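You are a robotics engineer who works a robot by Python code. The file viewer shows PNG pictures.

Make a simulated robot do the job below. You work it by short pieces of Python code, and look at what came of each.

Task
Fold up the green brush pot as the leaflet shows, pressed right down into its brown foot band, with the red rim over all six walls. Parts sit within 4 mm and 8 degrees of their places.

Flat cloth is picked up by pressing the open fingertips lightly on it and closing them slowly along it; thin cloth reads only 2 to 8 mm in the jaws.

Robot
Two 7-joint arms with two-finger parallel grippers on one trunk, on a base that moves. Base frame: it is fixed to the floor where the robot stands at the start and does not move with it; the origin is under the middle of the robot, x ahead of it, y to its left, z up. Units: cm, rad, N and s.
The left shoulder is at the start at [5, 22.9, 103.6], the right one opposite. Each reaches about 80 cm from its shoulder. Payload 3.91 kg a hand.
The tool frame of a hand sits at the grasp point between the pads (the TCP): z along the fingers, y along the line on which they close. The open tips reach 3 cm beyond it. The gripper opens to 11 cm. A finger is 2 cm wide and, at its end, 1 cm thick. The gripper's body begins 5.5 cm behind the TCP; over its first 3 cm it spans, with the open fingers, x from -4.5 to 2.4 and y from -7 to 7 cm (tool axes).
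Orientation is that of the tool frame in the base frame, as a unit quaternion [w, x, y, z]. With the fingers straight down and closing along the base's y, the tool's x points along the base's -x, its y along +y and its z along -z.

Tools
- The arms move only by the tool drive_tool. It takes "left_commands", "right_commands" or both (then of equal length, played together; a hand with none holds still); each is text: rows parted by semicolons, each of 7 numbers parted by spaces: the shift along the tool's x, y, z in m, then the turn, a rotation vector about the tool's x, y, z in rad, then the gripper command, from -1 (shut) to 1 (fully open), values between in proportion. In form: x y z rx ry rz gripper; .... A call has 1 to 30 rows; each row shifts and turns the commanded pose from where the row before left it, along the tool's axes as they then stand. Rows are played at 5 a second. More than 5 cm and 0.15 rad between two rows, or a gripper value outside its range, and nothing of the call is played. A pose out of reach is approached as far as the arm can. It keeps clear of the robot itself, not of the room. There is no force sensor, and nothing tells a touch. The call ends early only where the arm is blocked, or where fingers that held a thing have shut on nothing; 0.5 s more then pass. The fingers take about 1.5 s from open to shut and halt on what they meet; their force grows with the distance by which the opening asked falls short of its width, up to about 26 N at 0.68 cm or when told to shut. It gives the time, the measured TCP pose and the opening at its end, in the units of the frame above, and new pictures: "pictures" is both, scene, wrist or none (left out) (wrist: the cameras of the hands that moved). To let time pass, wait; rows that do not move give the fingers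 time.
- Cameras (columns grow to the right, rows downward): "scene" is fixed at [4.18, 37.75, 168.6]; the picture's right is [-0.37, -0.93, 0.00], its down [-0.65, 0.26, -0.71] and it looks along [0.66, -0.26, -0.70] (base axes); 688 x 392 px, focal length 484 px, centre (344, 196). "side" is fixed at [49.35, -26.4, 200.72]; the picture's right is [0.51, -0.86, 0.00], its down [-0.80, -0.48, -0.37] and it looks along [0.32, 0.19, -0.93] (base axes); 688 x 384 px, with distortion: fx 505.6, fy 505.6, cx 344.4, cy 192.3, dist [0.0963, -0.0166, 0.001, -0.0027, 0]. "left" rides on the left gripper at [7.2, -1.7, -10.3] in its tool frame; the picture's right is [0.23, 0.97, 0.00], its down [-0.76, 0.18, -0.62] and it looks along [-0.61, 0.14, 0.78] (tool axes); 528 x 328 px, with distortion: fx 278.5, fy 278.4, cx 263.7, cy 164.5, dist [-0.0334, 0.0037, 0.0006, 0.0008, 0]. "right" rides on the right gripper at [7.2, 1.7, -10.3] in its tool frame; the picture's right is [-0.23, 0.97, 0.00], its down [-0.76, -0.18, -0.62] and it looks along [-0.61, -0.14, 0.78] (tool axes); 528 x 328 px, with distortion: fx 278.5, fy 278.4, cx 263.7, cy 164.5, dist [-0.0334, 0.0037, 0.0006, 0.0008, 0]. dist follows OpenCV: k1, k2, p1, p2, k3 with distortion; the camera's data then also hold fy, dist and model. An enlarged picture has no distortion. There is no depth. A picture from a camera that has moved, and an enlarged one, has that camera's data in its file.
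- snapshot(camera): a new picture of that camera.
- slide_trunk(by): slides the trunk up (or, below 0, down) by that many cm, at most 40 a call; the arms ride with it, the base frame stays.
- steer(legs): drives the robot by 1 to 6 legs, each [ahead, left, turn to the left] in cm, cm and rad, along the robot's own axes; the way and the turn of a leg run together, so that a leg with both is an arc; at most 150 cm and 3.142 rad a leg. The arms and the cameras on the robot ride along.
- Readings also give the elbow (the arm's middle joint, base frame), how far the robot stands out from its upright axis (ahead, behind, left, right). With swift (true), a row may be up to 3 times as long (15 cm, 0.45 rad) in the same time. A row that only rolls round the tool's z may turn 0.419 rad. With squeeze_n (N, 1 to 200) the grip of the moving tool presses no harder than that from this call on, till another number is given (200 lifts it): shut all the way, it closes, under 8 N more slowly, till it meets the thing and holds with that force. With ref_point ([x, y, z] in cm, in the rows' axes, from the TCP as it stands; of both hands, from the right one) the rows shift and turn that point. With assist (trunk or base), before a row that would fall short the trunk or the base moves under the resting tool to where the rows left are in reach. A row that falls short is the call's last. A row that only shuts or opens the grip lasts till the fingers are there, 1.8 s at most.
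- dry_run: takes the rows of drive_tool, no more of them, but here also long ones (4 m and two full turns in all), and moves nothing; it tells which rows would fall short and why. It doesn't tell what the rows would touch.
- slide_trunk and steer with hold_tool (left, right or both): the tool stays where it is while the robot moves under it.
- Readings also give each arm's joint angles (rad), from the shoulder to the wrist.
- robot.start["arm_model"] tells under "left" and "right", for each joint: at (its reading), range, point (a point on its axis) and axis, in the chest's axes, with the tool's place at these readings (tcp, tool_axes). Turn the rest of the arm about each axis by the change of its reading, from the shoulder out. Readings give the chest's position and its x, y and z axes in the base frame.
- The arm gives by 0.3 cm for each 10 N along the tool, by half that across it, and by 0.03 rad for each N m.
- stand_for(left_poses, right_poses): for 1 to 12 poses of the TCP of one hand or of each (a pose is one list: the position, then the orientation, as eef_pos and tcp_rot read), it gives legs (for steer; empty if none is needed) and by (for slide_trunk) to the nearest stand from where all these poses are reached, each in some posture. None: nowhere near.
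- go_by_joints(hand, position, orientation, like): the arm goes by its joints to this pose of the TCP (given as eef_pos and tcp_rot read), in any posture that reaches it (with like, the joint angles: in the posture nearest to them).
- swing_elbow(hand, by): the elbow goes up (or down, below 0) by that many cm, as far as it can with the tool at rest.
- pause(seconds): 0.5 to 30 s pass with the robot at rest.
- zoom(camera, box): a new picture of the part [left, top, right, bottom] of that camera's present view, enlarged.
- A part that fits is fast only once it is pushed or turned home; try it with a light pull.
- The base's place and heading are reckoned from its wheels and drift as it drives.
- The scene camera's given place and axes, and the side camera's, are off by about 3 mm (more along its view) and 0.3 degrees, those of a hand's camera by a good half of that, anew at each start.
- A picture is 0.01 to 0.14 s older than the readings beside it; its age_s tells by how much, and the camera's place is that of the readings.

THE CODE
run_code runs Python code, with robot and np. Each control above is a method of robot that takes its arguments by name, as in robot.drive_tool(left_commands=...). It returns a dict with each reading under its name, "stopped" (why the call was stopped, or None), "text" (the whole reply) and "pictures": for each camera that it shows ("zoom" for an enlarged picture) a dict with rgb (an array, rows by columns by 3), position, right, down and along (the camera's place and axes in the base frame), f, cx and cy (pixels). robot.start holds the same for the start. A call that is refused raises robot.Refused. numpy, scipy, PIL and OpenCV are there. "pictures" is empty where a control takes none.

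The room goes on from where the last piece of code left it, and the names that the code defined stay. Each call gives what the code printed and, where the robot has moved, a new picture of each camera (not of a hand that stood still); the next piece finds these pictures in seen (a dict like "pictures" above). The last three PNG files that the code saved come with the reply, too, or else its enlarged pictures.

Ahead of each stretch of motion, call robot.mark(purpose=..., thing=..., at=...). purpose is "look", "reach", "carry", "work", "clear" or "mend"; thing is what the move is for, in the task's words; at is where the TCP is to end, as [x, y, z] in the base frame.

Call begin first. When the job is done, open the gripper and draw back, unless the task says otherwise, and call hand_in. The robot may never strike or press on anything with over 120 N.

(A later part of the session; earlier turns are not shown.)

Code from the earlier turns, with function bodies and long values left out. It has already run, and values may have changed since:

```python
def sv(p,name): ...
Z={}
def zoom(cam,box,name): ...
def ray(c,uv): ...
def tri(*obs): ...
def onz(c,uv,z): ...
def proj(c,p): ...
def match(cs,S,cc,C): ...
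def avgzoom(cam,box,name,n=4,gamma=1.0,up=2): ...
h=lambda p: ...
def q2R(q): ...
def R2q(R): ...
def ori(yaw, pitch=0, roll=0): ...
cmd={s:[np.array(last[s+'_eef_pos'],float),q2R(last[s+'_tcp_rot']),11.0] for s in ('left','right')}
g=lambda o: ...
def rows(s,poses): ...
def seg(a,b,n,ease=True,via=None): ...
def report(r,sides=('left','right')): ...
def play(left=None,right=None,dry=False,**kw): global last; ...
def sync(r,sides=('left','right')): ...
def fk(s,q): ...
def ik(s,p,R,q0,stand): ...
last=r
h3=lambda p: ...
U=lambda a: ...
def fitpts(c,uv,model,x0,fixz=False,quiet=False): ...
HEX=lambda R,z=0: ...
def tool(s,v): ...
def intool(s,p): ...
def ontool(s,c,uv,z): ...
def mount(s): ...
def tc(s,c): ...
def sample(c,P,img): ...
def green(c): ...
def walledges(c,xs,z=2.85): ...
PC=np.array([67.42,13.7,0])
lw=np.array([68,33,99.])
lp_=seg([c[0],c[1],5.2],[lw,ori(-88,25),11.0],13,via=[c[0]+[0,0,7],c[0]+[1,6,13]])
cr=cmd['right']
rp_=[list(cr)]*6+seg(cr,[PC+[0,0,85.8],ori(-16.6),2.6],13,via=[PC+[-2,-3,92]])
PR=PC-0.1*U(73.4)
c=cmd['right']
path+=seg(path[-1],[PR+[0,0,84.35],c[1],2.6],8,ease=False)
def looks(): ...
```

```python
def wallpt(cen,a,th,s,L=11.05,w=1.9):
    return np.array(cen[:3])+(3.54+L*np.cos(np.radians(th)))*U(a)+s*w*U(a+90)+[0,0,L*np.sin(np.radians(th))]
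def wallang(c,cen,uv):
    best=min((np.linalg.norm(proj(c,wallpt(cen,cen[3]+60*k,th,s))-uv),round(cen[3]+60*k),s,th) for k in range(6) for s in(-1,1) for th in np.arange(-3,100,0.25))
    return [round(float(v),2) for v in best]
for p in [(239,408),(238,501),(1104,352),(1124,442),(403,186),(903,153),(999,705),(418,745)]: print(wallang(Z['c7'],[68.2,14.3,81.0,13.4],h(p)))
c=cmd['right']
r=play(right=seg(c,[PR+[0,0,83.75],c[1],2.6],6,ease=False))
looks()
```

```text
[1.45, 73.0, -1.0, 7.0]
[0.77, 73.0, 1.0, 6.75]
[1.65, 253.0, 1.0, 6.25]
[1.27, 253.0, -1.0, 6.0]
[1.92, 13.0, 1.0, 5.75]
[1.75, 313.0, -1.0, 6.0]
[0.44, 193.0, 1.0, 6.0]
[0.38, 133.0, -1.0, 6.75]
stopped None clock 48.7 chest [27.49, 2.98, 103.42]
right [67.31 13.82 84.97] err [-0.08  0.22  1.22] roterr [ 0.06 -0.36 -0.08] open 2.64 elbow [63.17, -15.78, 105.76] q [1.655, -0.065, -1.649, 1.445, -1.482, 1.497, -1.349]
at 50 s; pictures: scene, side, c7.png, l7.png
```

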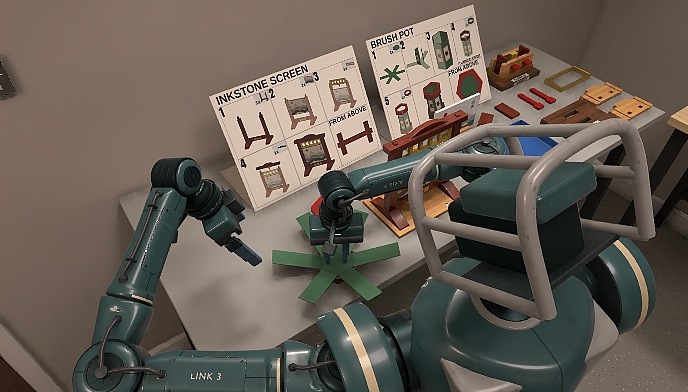

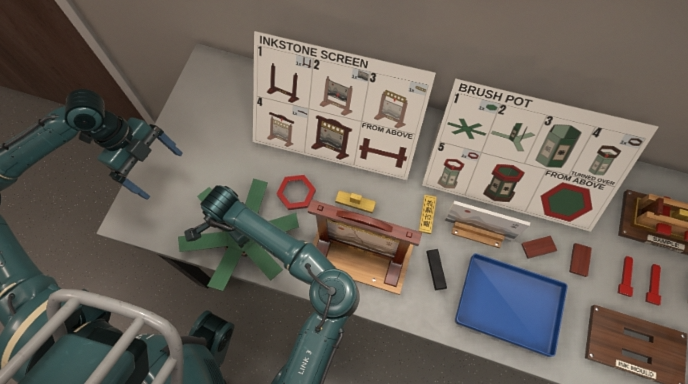

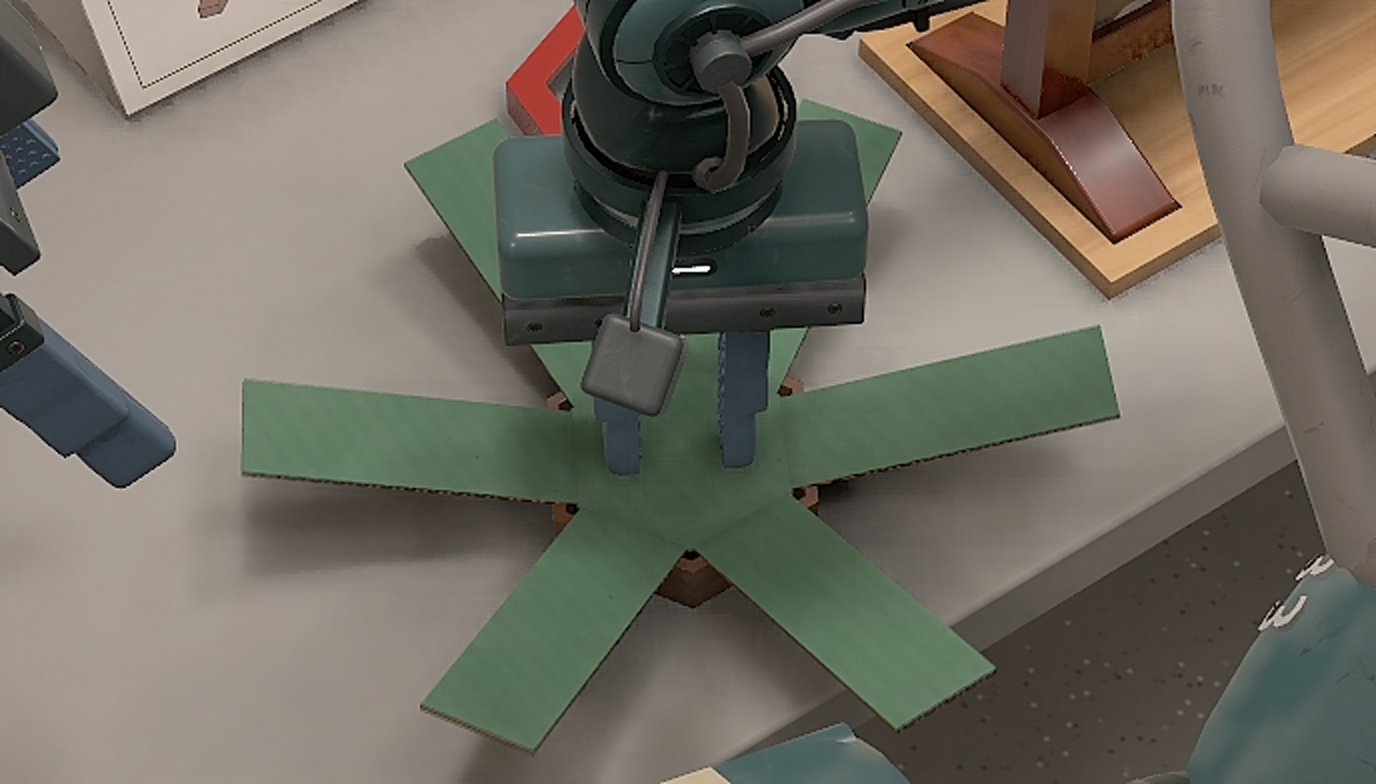

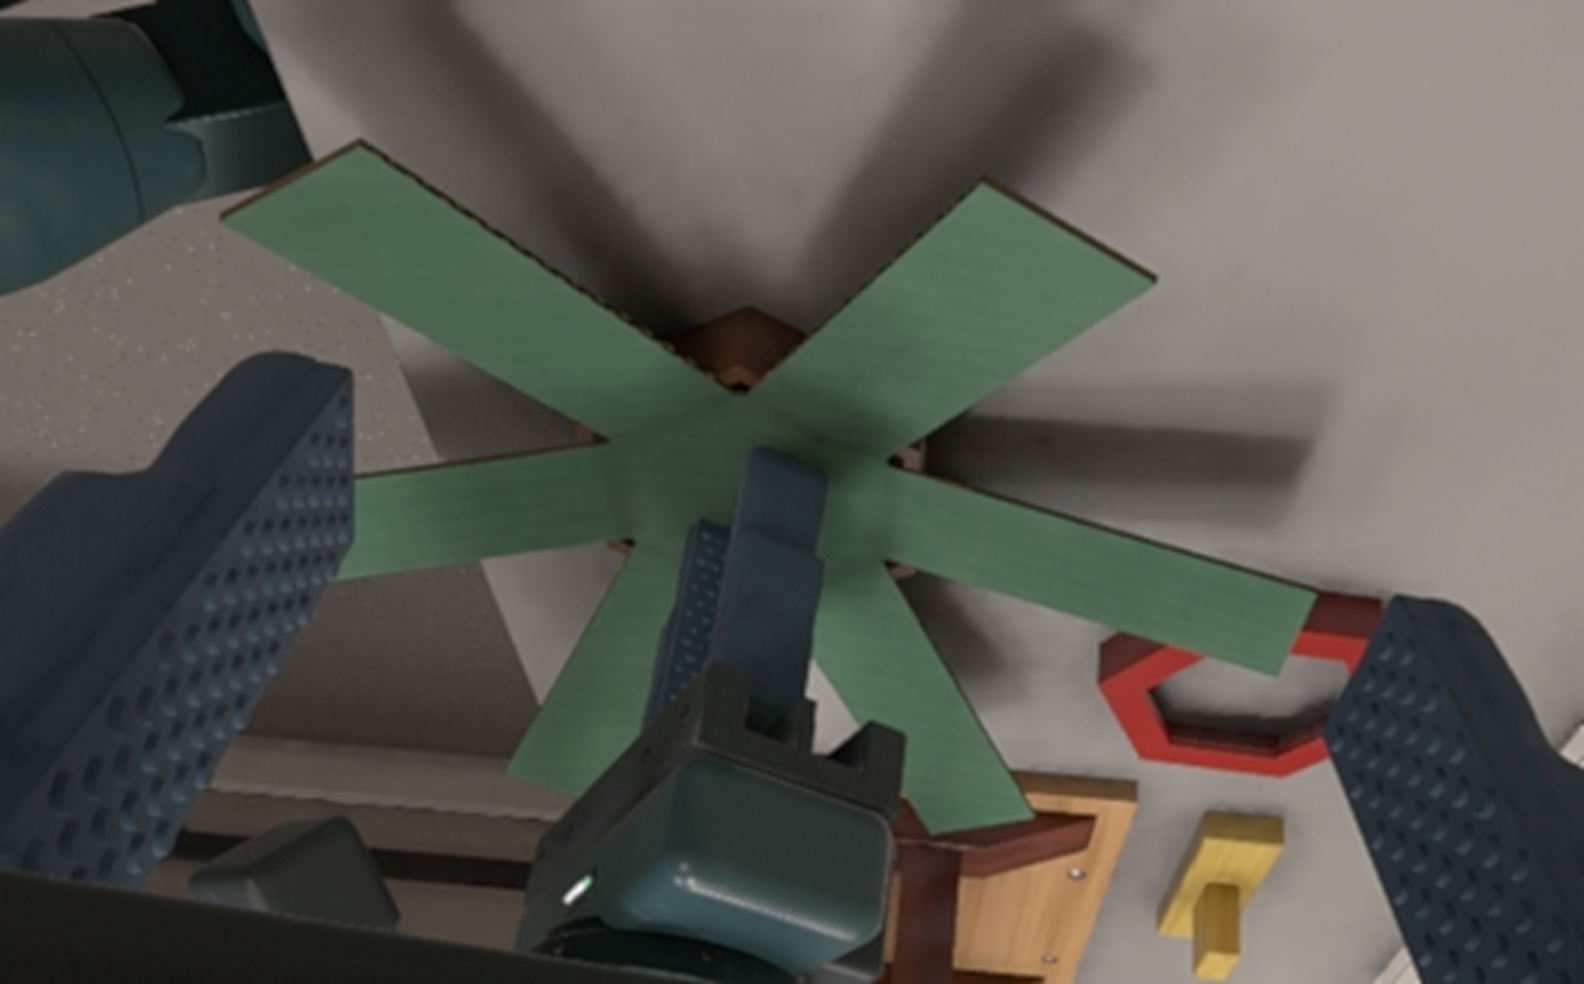

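```python
for p in [(244,379),(243,472),(1100,325),(1120,416),(404,164),(902,131),(996,668),(421,705)]: print(wallang(Z['c7'],[68.2,14.3,80.95,13.4],h(p)))
c=cmd['right']
r=play(right=seg(c,[PR+[0,0,83.25],c[1],2.6],6,ease=False))
looks()
```

```text
[1.12, 73.0, -1.0, 15.0]
[0.4, 73.0, 1.0, 14.75]
[1.35, 253.0, 1.0, 14.25]
[1.22, 253.0, -1.0, 13.75]
[1.77, 13.0, 1.0, 13.0]
[1.6, 313.0, -1.0, 13.75]
[0.31, 193.0, 1.0, 15.0]
[0.22, 133.0, -1.0, 16.0]
stopped None clock 51.7 chest [27.52, 2.98, 103.4]
right [67.29 13.73 84.29] err [-0.1   0.13  1.04] roterr [-0.16 -0.32 -0.08] open 2.64 elbow [63.0, -15.99, 105.63] q [1.644, -0.066, -1.66, 1.443, -1.491, 1.489, -1.349]
at 52 s; pictures: scene, right, side, c7.png, l7.png
```

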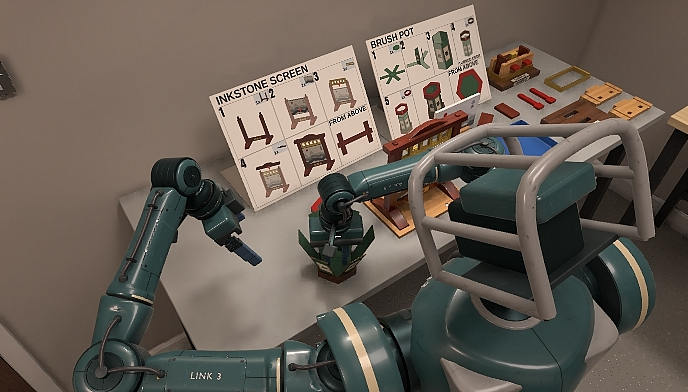

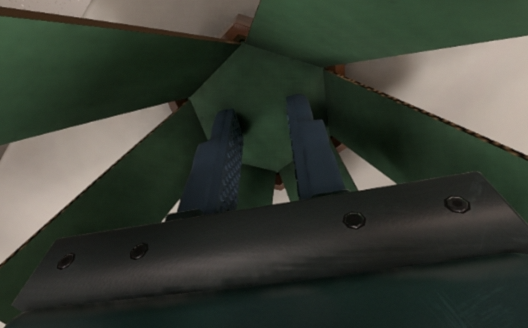

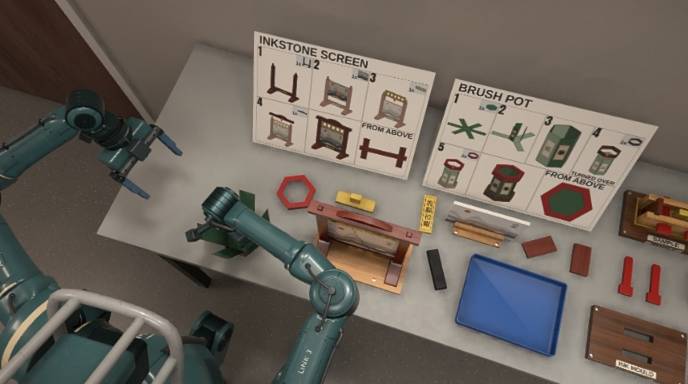

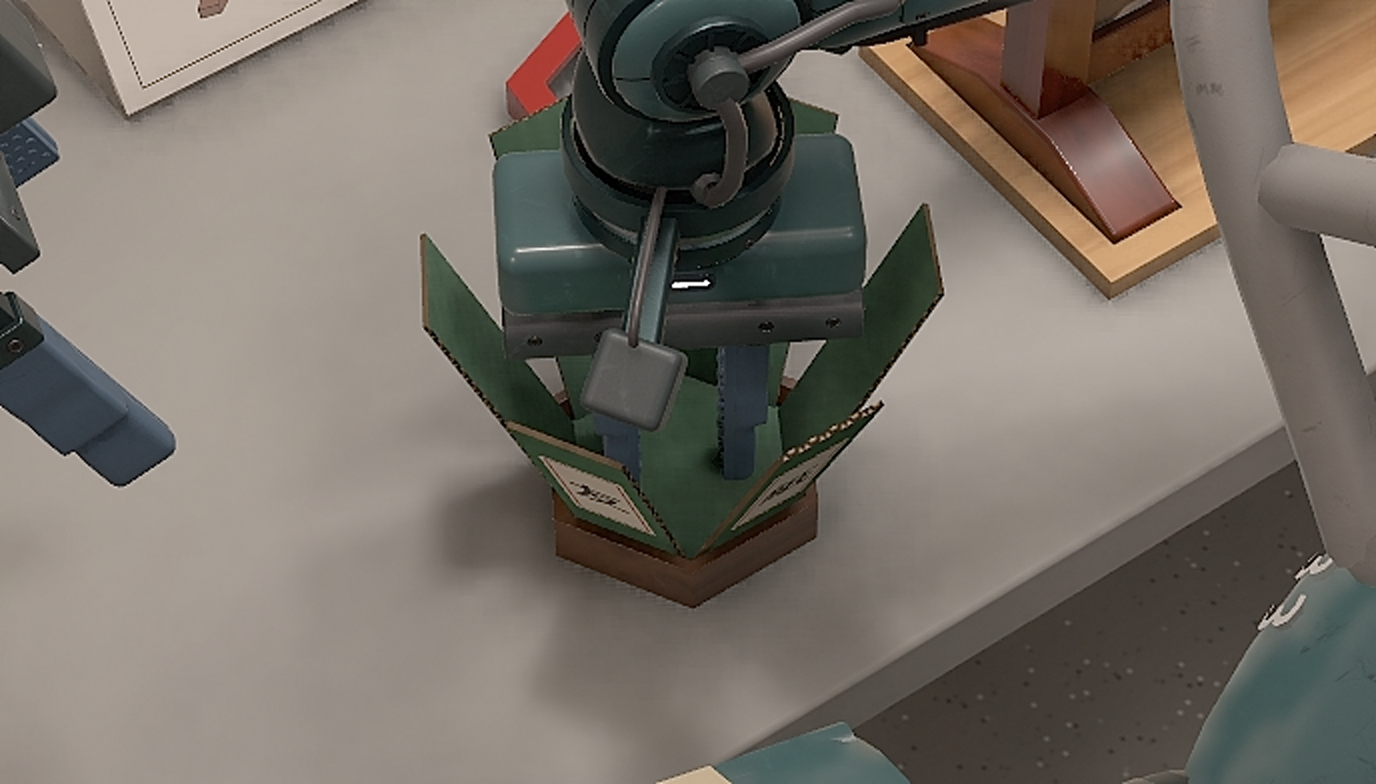

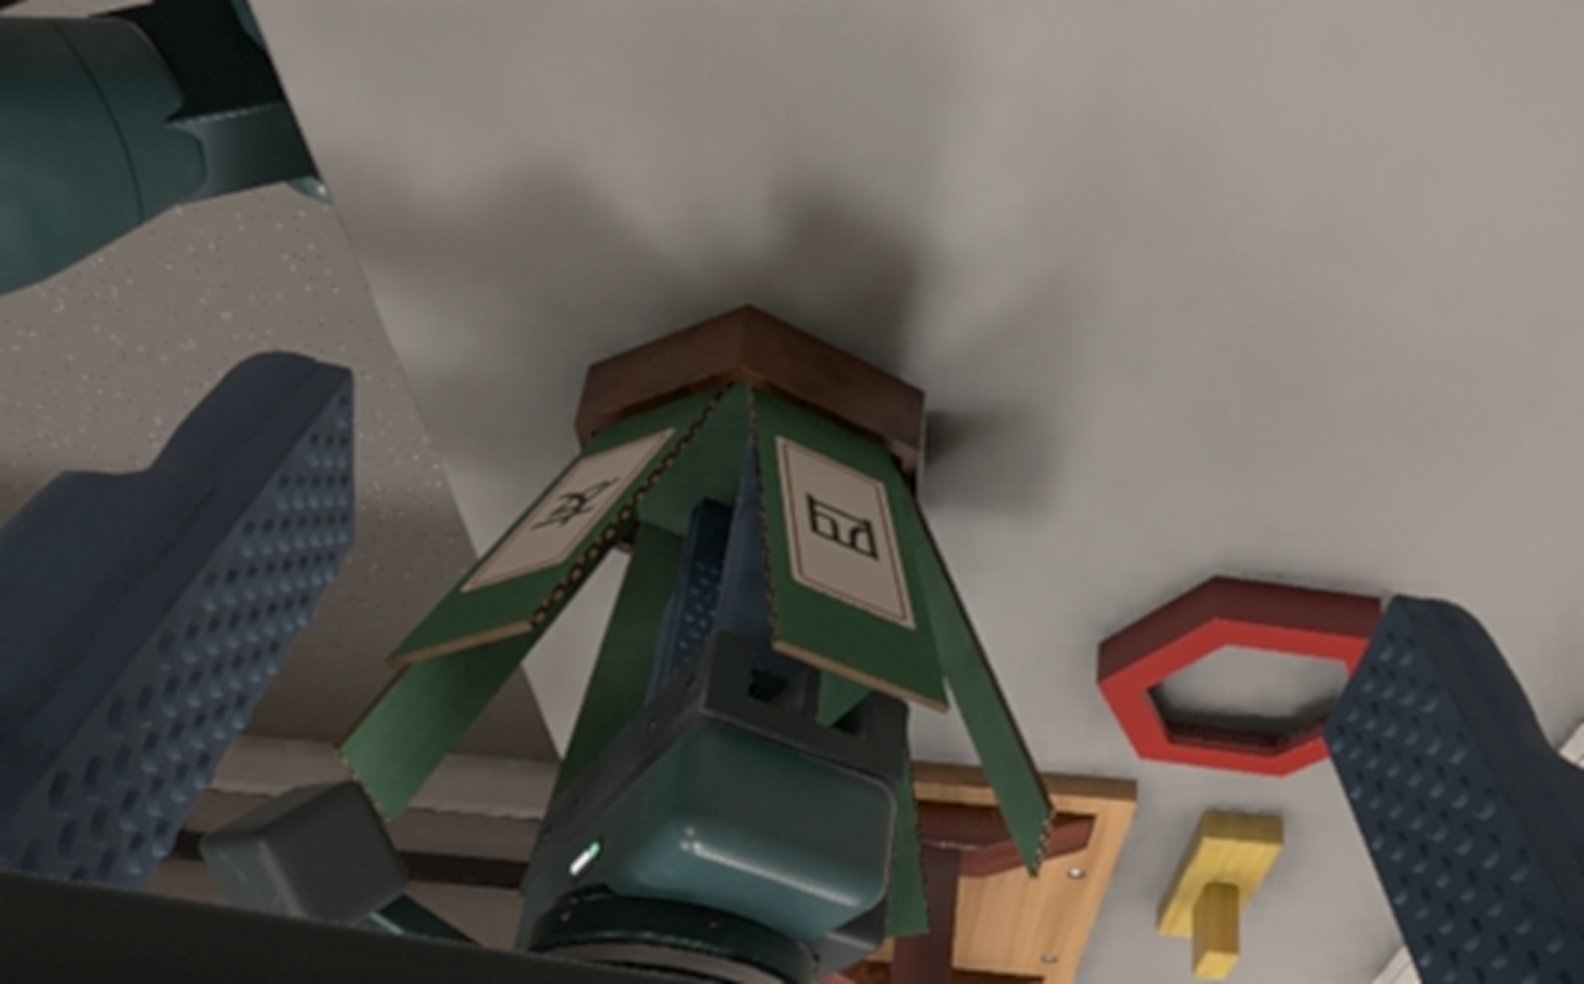

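```python
for p in [(426,234),(428,326),(922,205),(938,296),(490,135),(836,115)]: print(wallang(Z['c7'],[68.2,14.3,80.28,13.4],h(p)))
c=cmd['right']
r=play(right=seg(c,[PR+[0,0,82.65],c[1],2.6],7,ease=False))
looks()
```

```text
[0.7, 73.0, -1.0, 66.75]
[0.53, 73.0, 1.0, 66.75]
[2.11, 253.0, 1.0, 66.75]
[2.26, 253.0, -1.0, 66.5]
[0.5, 13.0, 1.0, 65.5]
[0.23, 313.0, -1.0, 67.0]
stopped None clock 53.4 chest [27.47, 2.97, 103.42]
right [67.4  13.79 84.2 ] err [0.01 0.19 1.55] roterr [ 0.06 -0.36 -0.2 ] open 2.64 elbow [63.43, -15.95, 105.28] q [1.639, -0.066, -1.662, 1.443, -1.494, 1.484, -1.349]
at 53 s; pictures: scene, side, c7.png, l7.png
```

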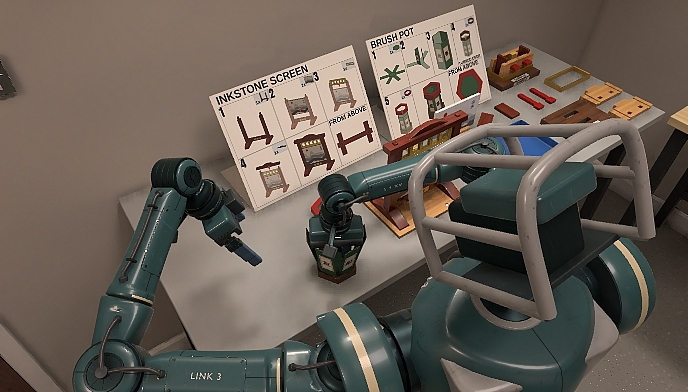

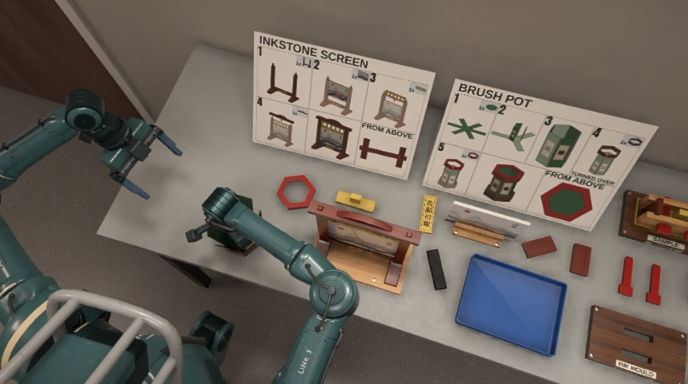

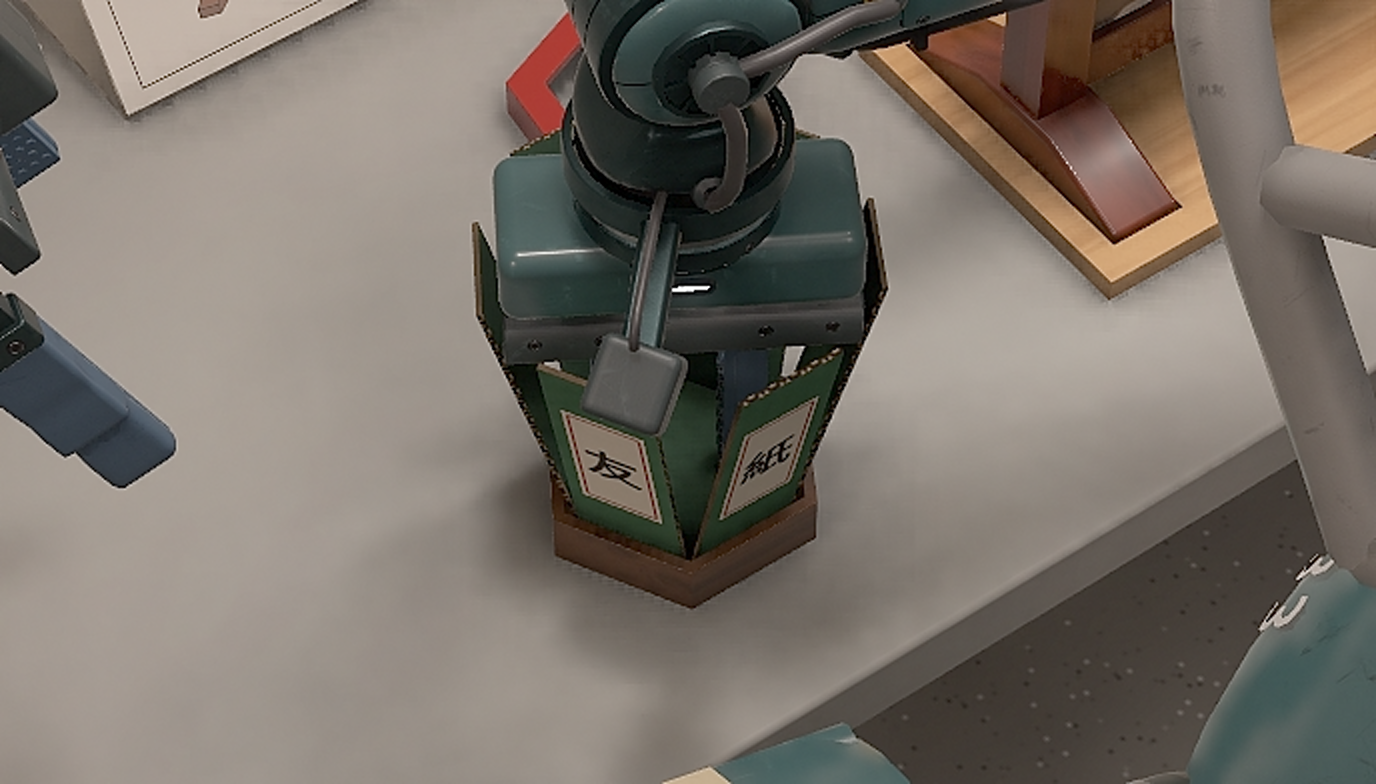

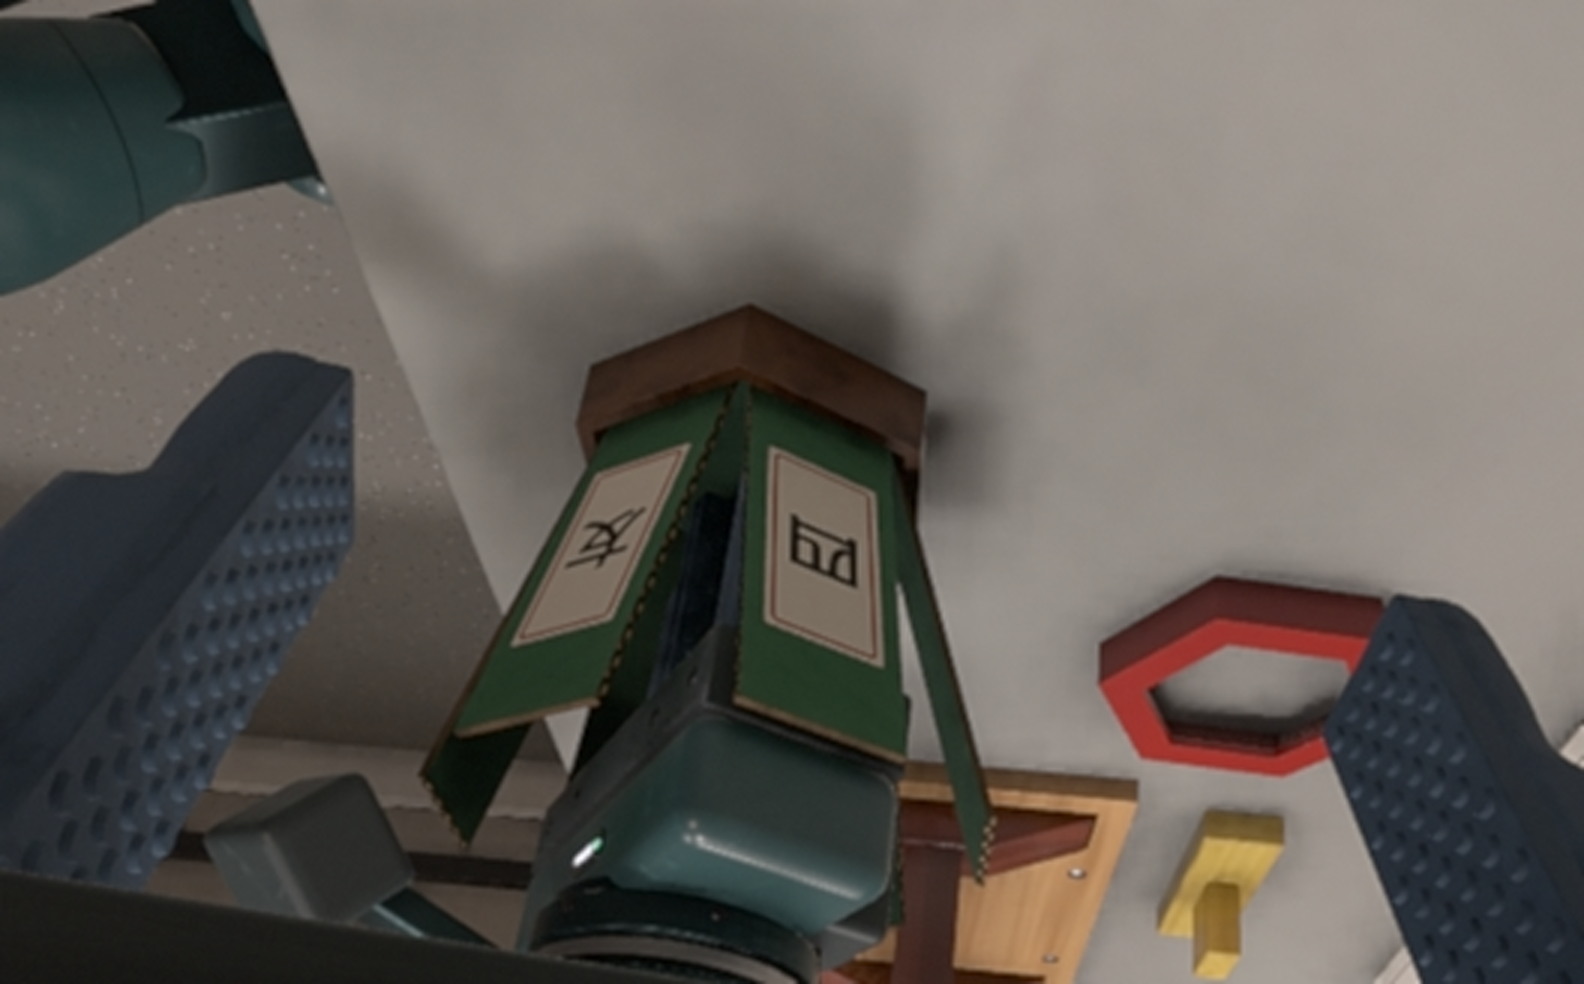

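```python
for p in [(479,224),(482,317),(867,199),(882,289),(511,155),(819,136),(540,364),(738,403),(838,349)]: print(wallang(Z['c7'],[68.2,14.3,80.15,13.4],h(p)))
c=cmd['right']
robot.mark(purpose='clear',thing='green brush pot',at=(PR+[0,0,97]).tolist())
r=play(right=seg(c,[PR+[0,0,84.75],c[1],2.6],7))
looks()
```

```text
[2.05, 73.0, -1.0, 76.0]
[2.39, 73.0, 1.0, 75.75]
[2.21, 253.0, 1.0, 76.5]
[1.79, 253.0, -1.0, 76.25]
[1.91, 13.0, 1.0, 73.25]
[0.18, 313.0, -1.0, 74.75]
[0.95, 133.0, -1.0, 77.75]
[0.77, 193.0, -1.0, 77.25]
[2.42, 193.0, 1.0, 77.25]
stopped None clock 55.2 chest [27.57, 2.94, 103.49]
right [67.29 13.76 84.73] err [-0.1   0.16 -0.02] roterr [-0.23  0.03 -0.08] open 2.64 elbow [63.1, -15.59, 105.92] q [1.653, -0.066, -1.651, 1.443, -1.48, 1.499, -1.351]
at 55 s; pictures: scene, right, side, c7.png, l7.png
```

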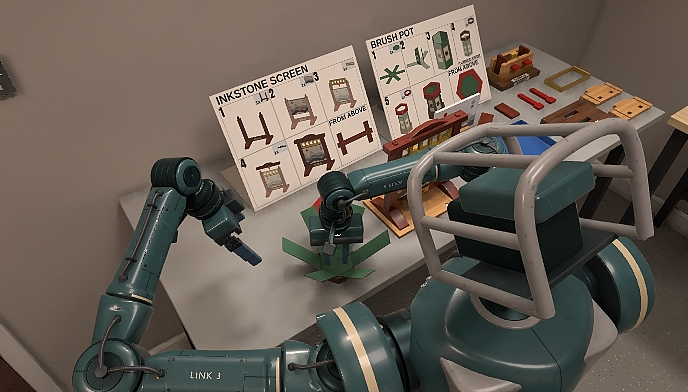

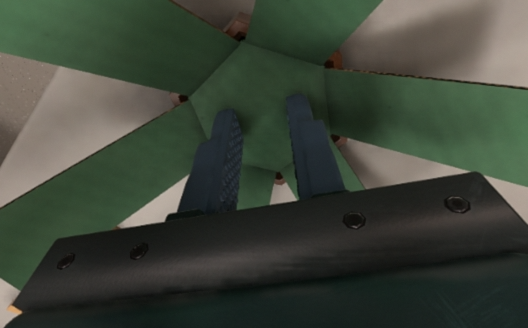

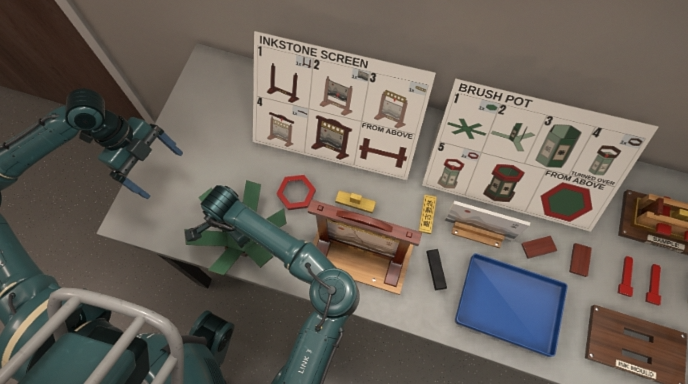

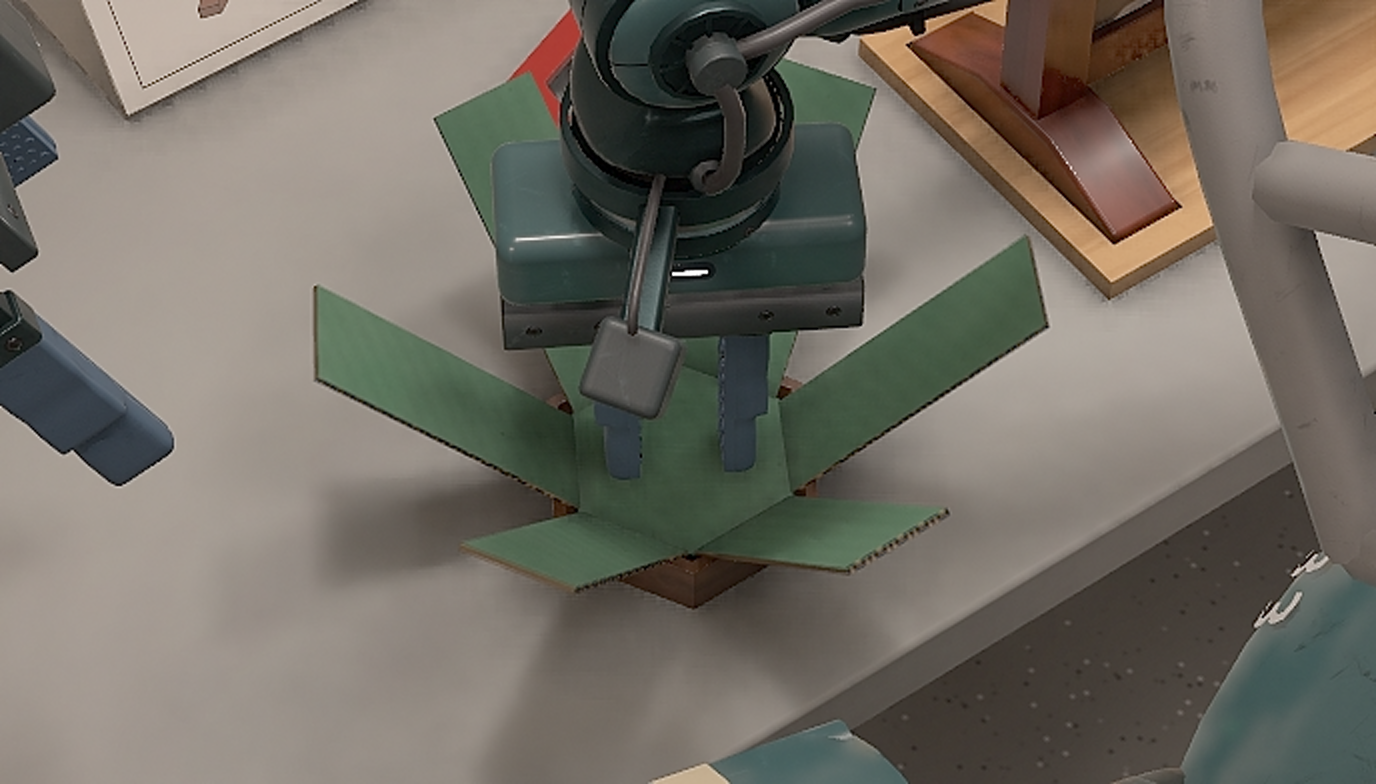

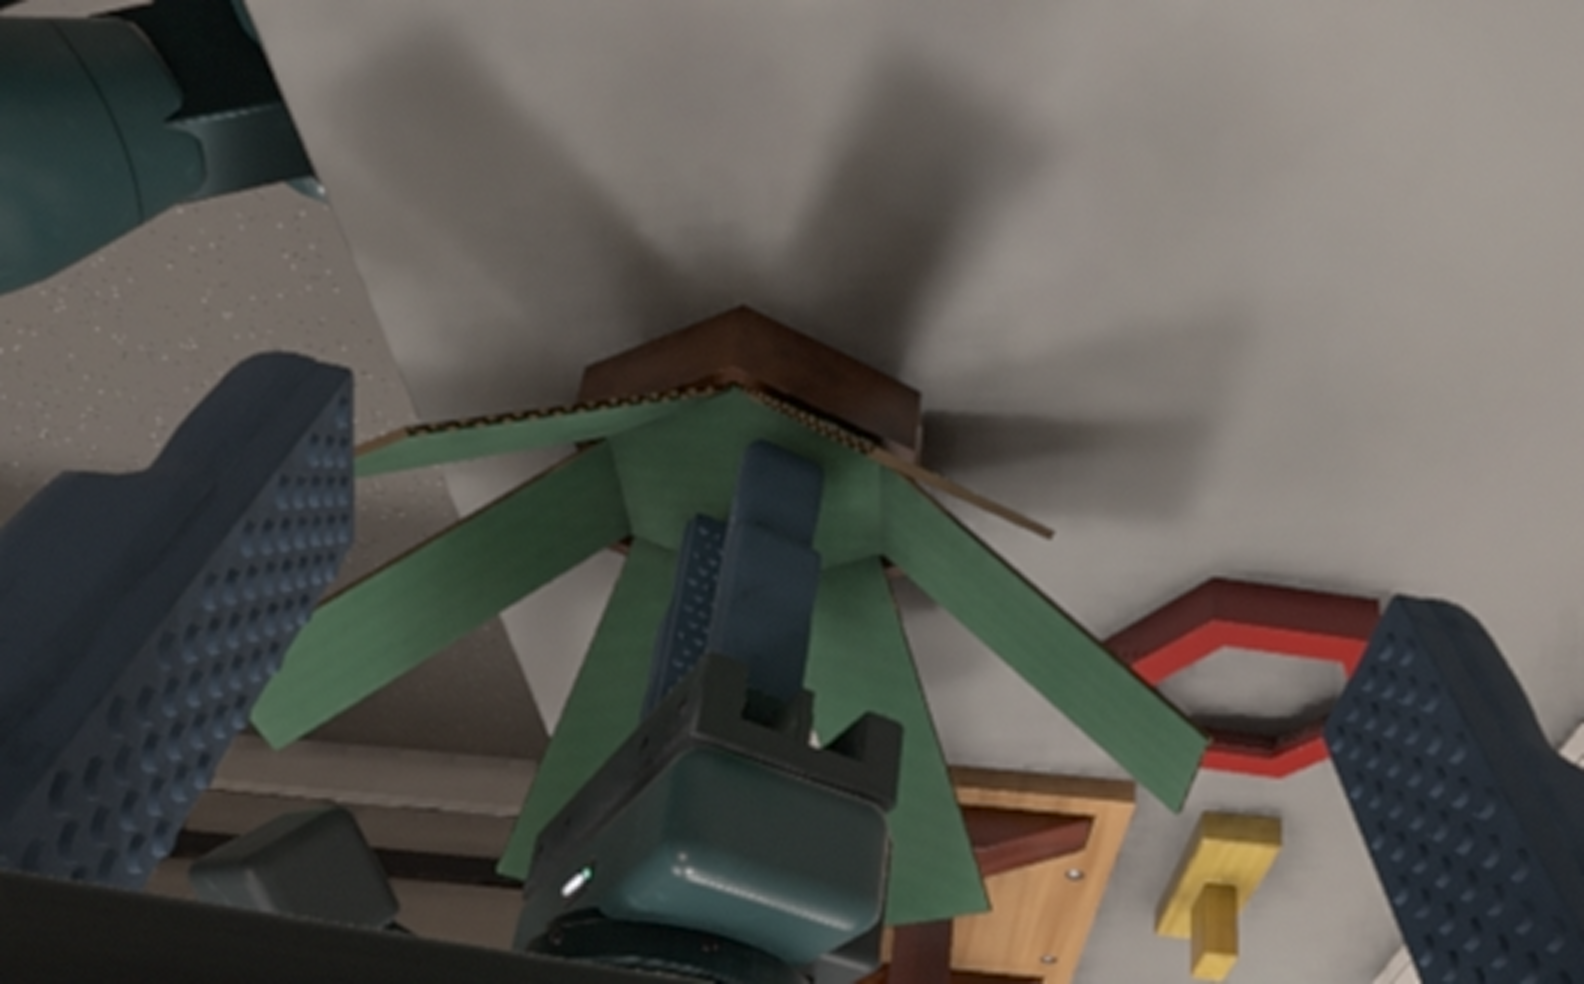

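```python
for p in [(319,286),(320,378),(1025,236),(1044,325),(434,119),(875,89),(944,507),(575,585)]: print(wallang(Z['c7'],[68.2,14.3,80.7,13.4],h(p)))
avgzoom('left',[295,110,365,170],'lr',n=6,gamma=0.5,up=3);avgzoom('right',[150,10,370,200],'r8',n=3,gamma=0.6,up=3);avgzoom('scene',[265,195,410,310],'c8',n=2,gamma=0.7);
```

```text
[1.85, 73.0, -1.0, 43.75]
[2.11, 73.0, 1.0, 44.25]
[1.15, 253.0, 1.0, 45.0]
[0.45, 253.0, -1.0, 44.75]
[0.91, 13.0, 1.0, 39.75]
[1.04, 313.0, -1.0, 46.0]
[0.09, 193.0, 1.0, 45.75]
[1.31, 133.0, 1.0, 46.0]
at 55 s; pictures: lr.png, r8.png, c8.png
```

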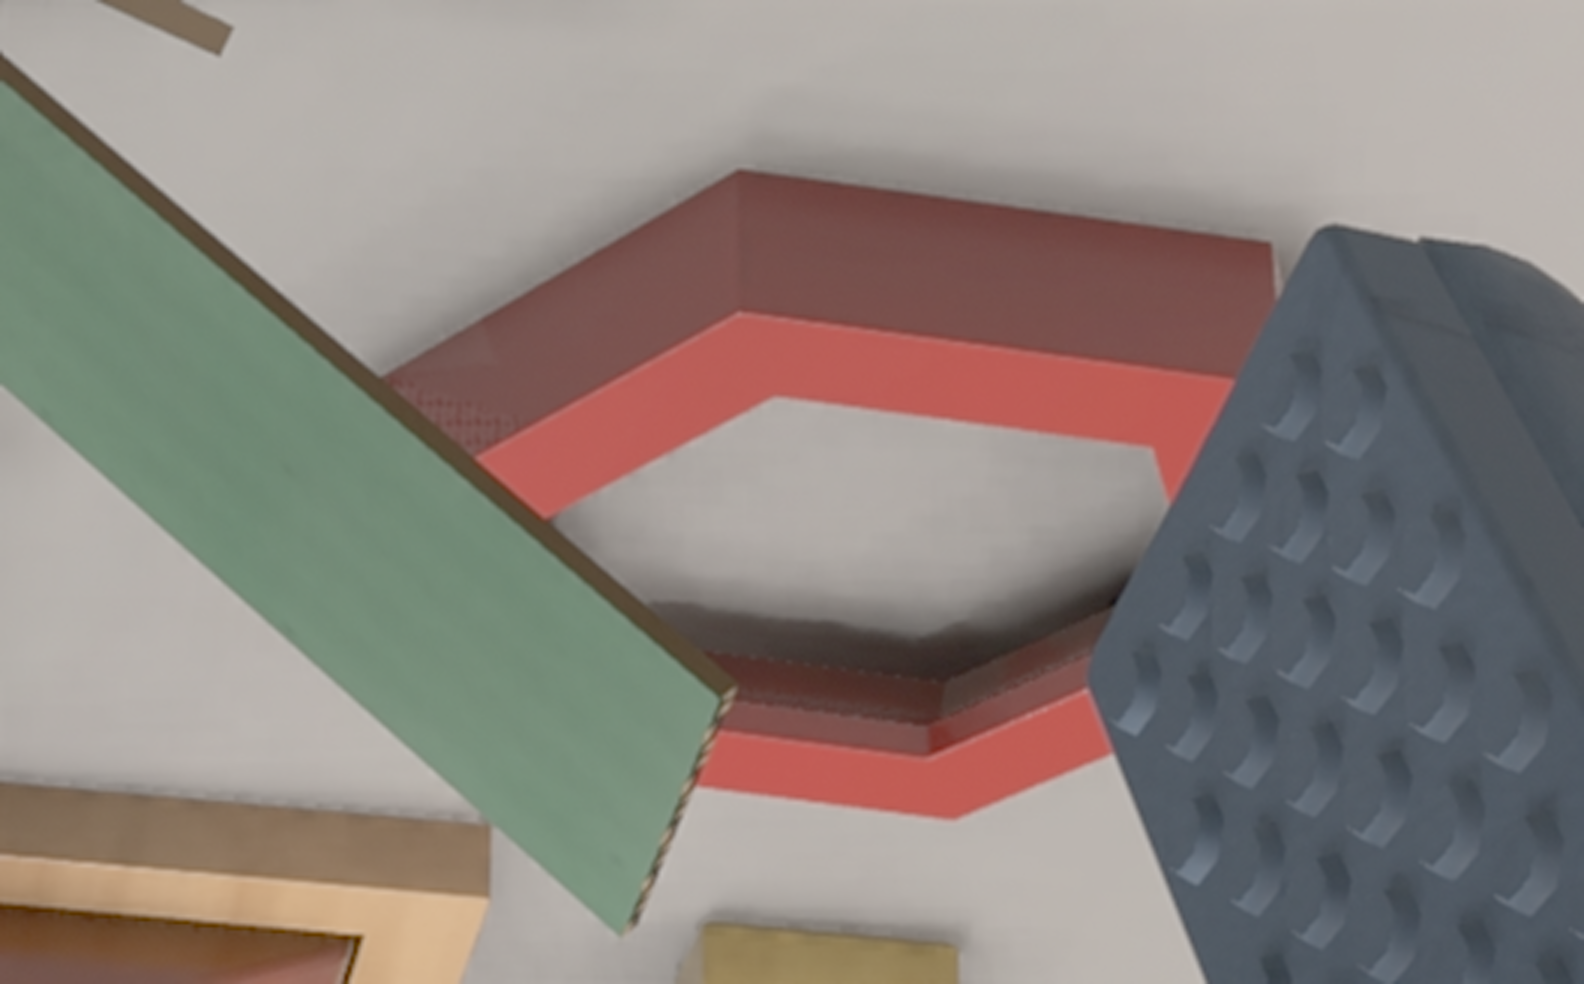

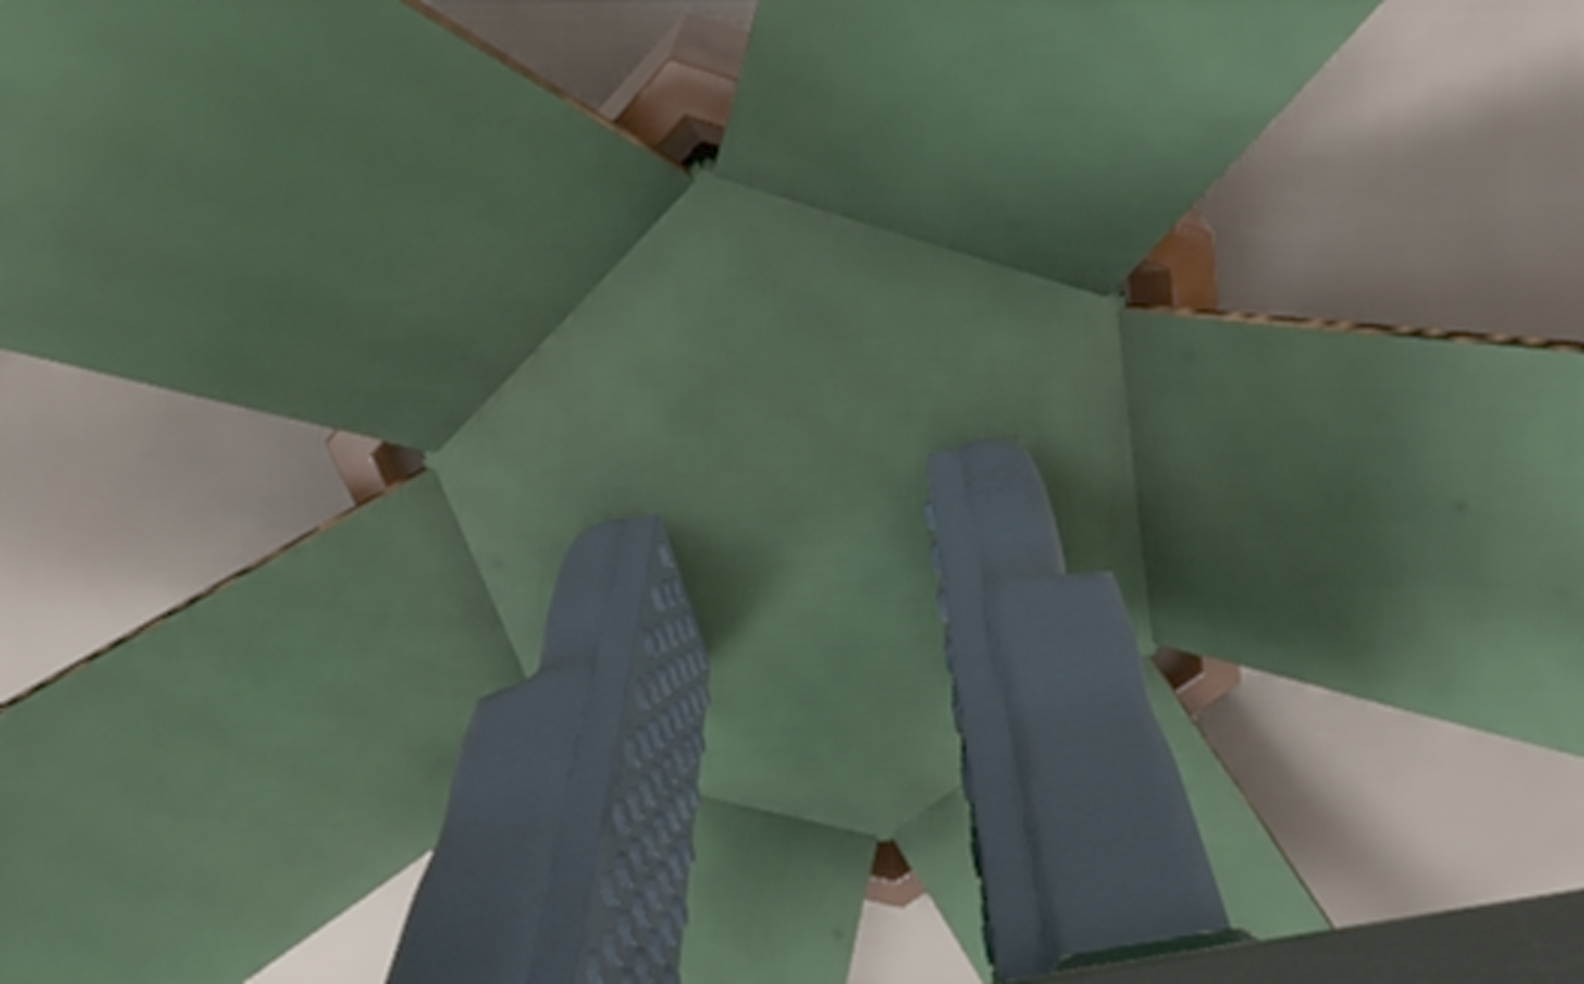

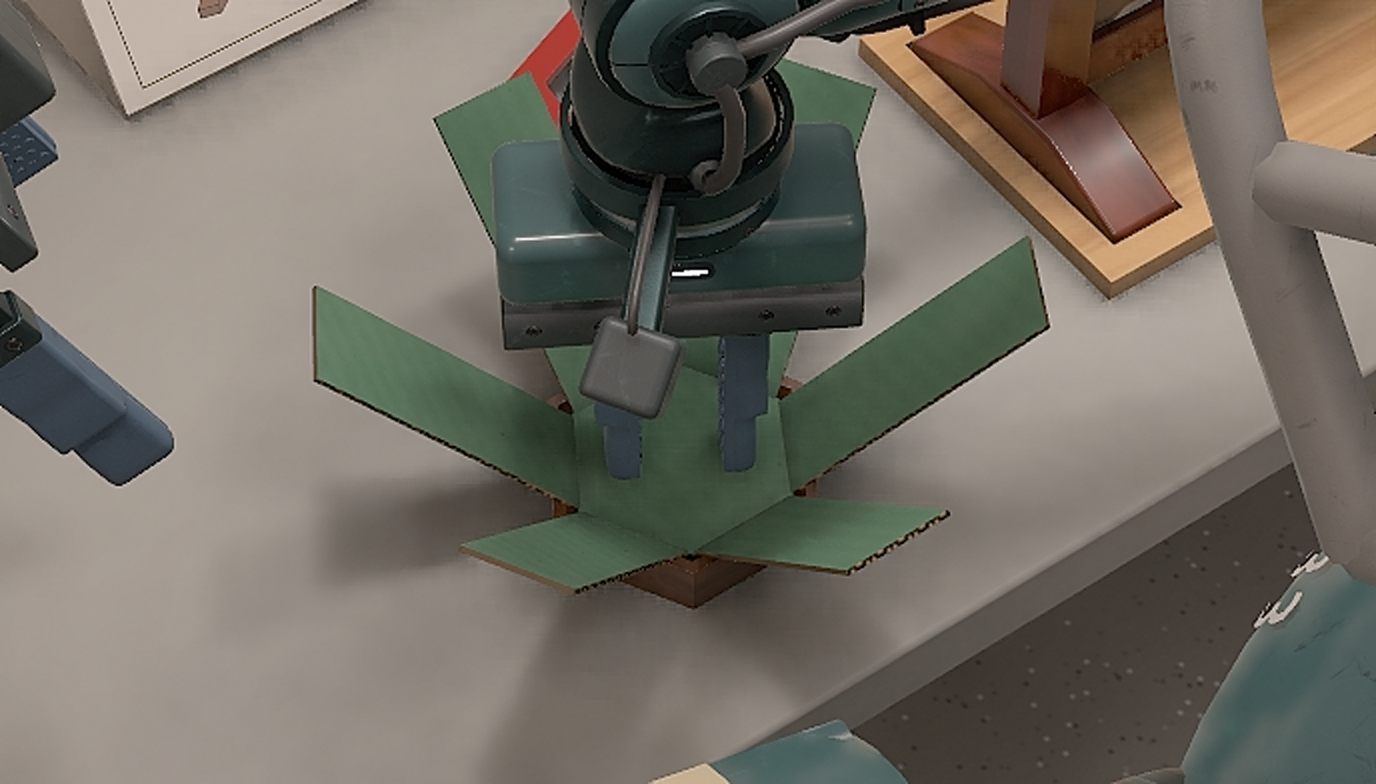

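```python
c=tc('right',Z['r8'])
x1=fitpts(c,[h3(p) for p in [(704,167),(1124,297),(424,457),(884,840),(1155,650)]],HEX(4.04),[0,0,3.1,30])
x2=fitpts(c,[h3(p) for p in [(670,58),(1213,231),(326,441),(905,906),(1241,691)]],HEX(5.0),[0,0,2.9,30])
x3=fitpts(Z['lr'],[h3(p) for p in [(740,312),(957,819),(740,169),(1271,242),(775,396),(1152,447),(929,757)]],HEX(5.0)+HEX(5.0,-1.5)+HEX(3.55),[84.3,8.6,81.45,38.5])
p=onz(Z['lr'],h3((945,681)),x3[2]-1.5);print('mouth apothem',np.linalg.norm((p-x3[:3])[:2])*.866)
for dz in(.2,.3,.4): print(dz,proj(Z['lr'],onz(Z['lr'],h3((929,757)),x3[2])-[0,0,dz])*3)
```

```text
fit [ 0.03 -0.01  3.13 29.84] rms 0.52 [5, 0, 4, 2, 1]
fit [ 0.    0.01  2.91 29.68] rms 1.0 [5, 0, 4, 2, 1]
fit [84.09  8.57 81.19 38.48] rms 0.62 [1, 4, 7, 6, 13, 12, 16]
mouth apothem 3.9767318297294145
0.2 [927.76 739.42]
0.3 [927.5  731.13]
0.4 [927.23 722.86]
at 55 s; pictures: none, as the robot has not moved
```

```python
PC=np.array([67.33,13.76,0]);nA=U(73.4);up=np.array([0,0,1.])
def leftpose(th,hz,s=5.8,gam=50):
    R=ori(-106.6,gam+90-th);P=PC+(3.53+s*np.cos(np.radians(th)))*nA+up*(hz+s*np.sin(np.radians(th)))
    return P-1.9*R.apply([0,0,1]),R
lp1,lR1=leftpose(68,81.2);print(lp1)
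c=cmd['left']
lp_=seg(c,[lp1,lR1,5.2],17,via=[lp1+9*nA+up*5,lp1+5*nA+up*1.5])
for i,p in enumerate(lp_): p[2]=max(5.2,11-1.0*(i+1))
cr=cmd['right']
rp_=seg(cr,[PR+[0,0,83.2],cr[1],2.6],10)
play(left=lp_,right=rp_,dry=True)
print([round(float((p[0]+p[1].apply([10.1,-1.9,-11.4]))[2]),1) for p in lp_])
stand=(27.55,3.0,0.1,103.5)
print(ik('left',lp1,lR1,np.array(last['left_joint angles']),stand))
avgzoom('side',[70,100,190,205],'sg',n=2,gamma=0.6);avgzoom('scene',[165,180,275,275],'cg',n=2,gamma=0.6);
```

```text
[69.48 20.96 87.16]
every row is in reach
[104.2, 103.0, 101.5, 99.8, 97.9, 96.0, 94.0, 92.1, 90.2, 88.5, 86.8, 85.4, 84.1, 83.0, 82.2, 81.5, 81.1]
(array([ 1.06,  1.04, -1.21,  1.61,  2.58, -1.32, -1.57]), np.float64(0.0005718526630404859), array([47.9 , 51.75, 95.71]))
at 55 s; pictures: scene, side, sg.png, cg.png
```

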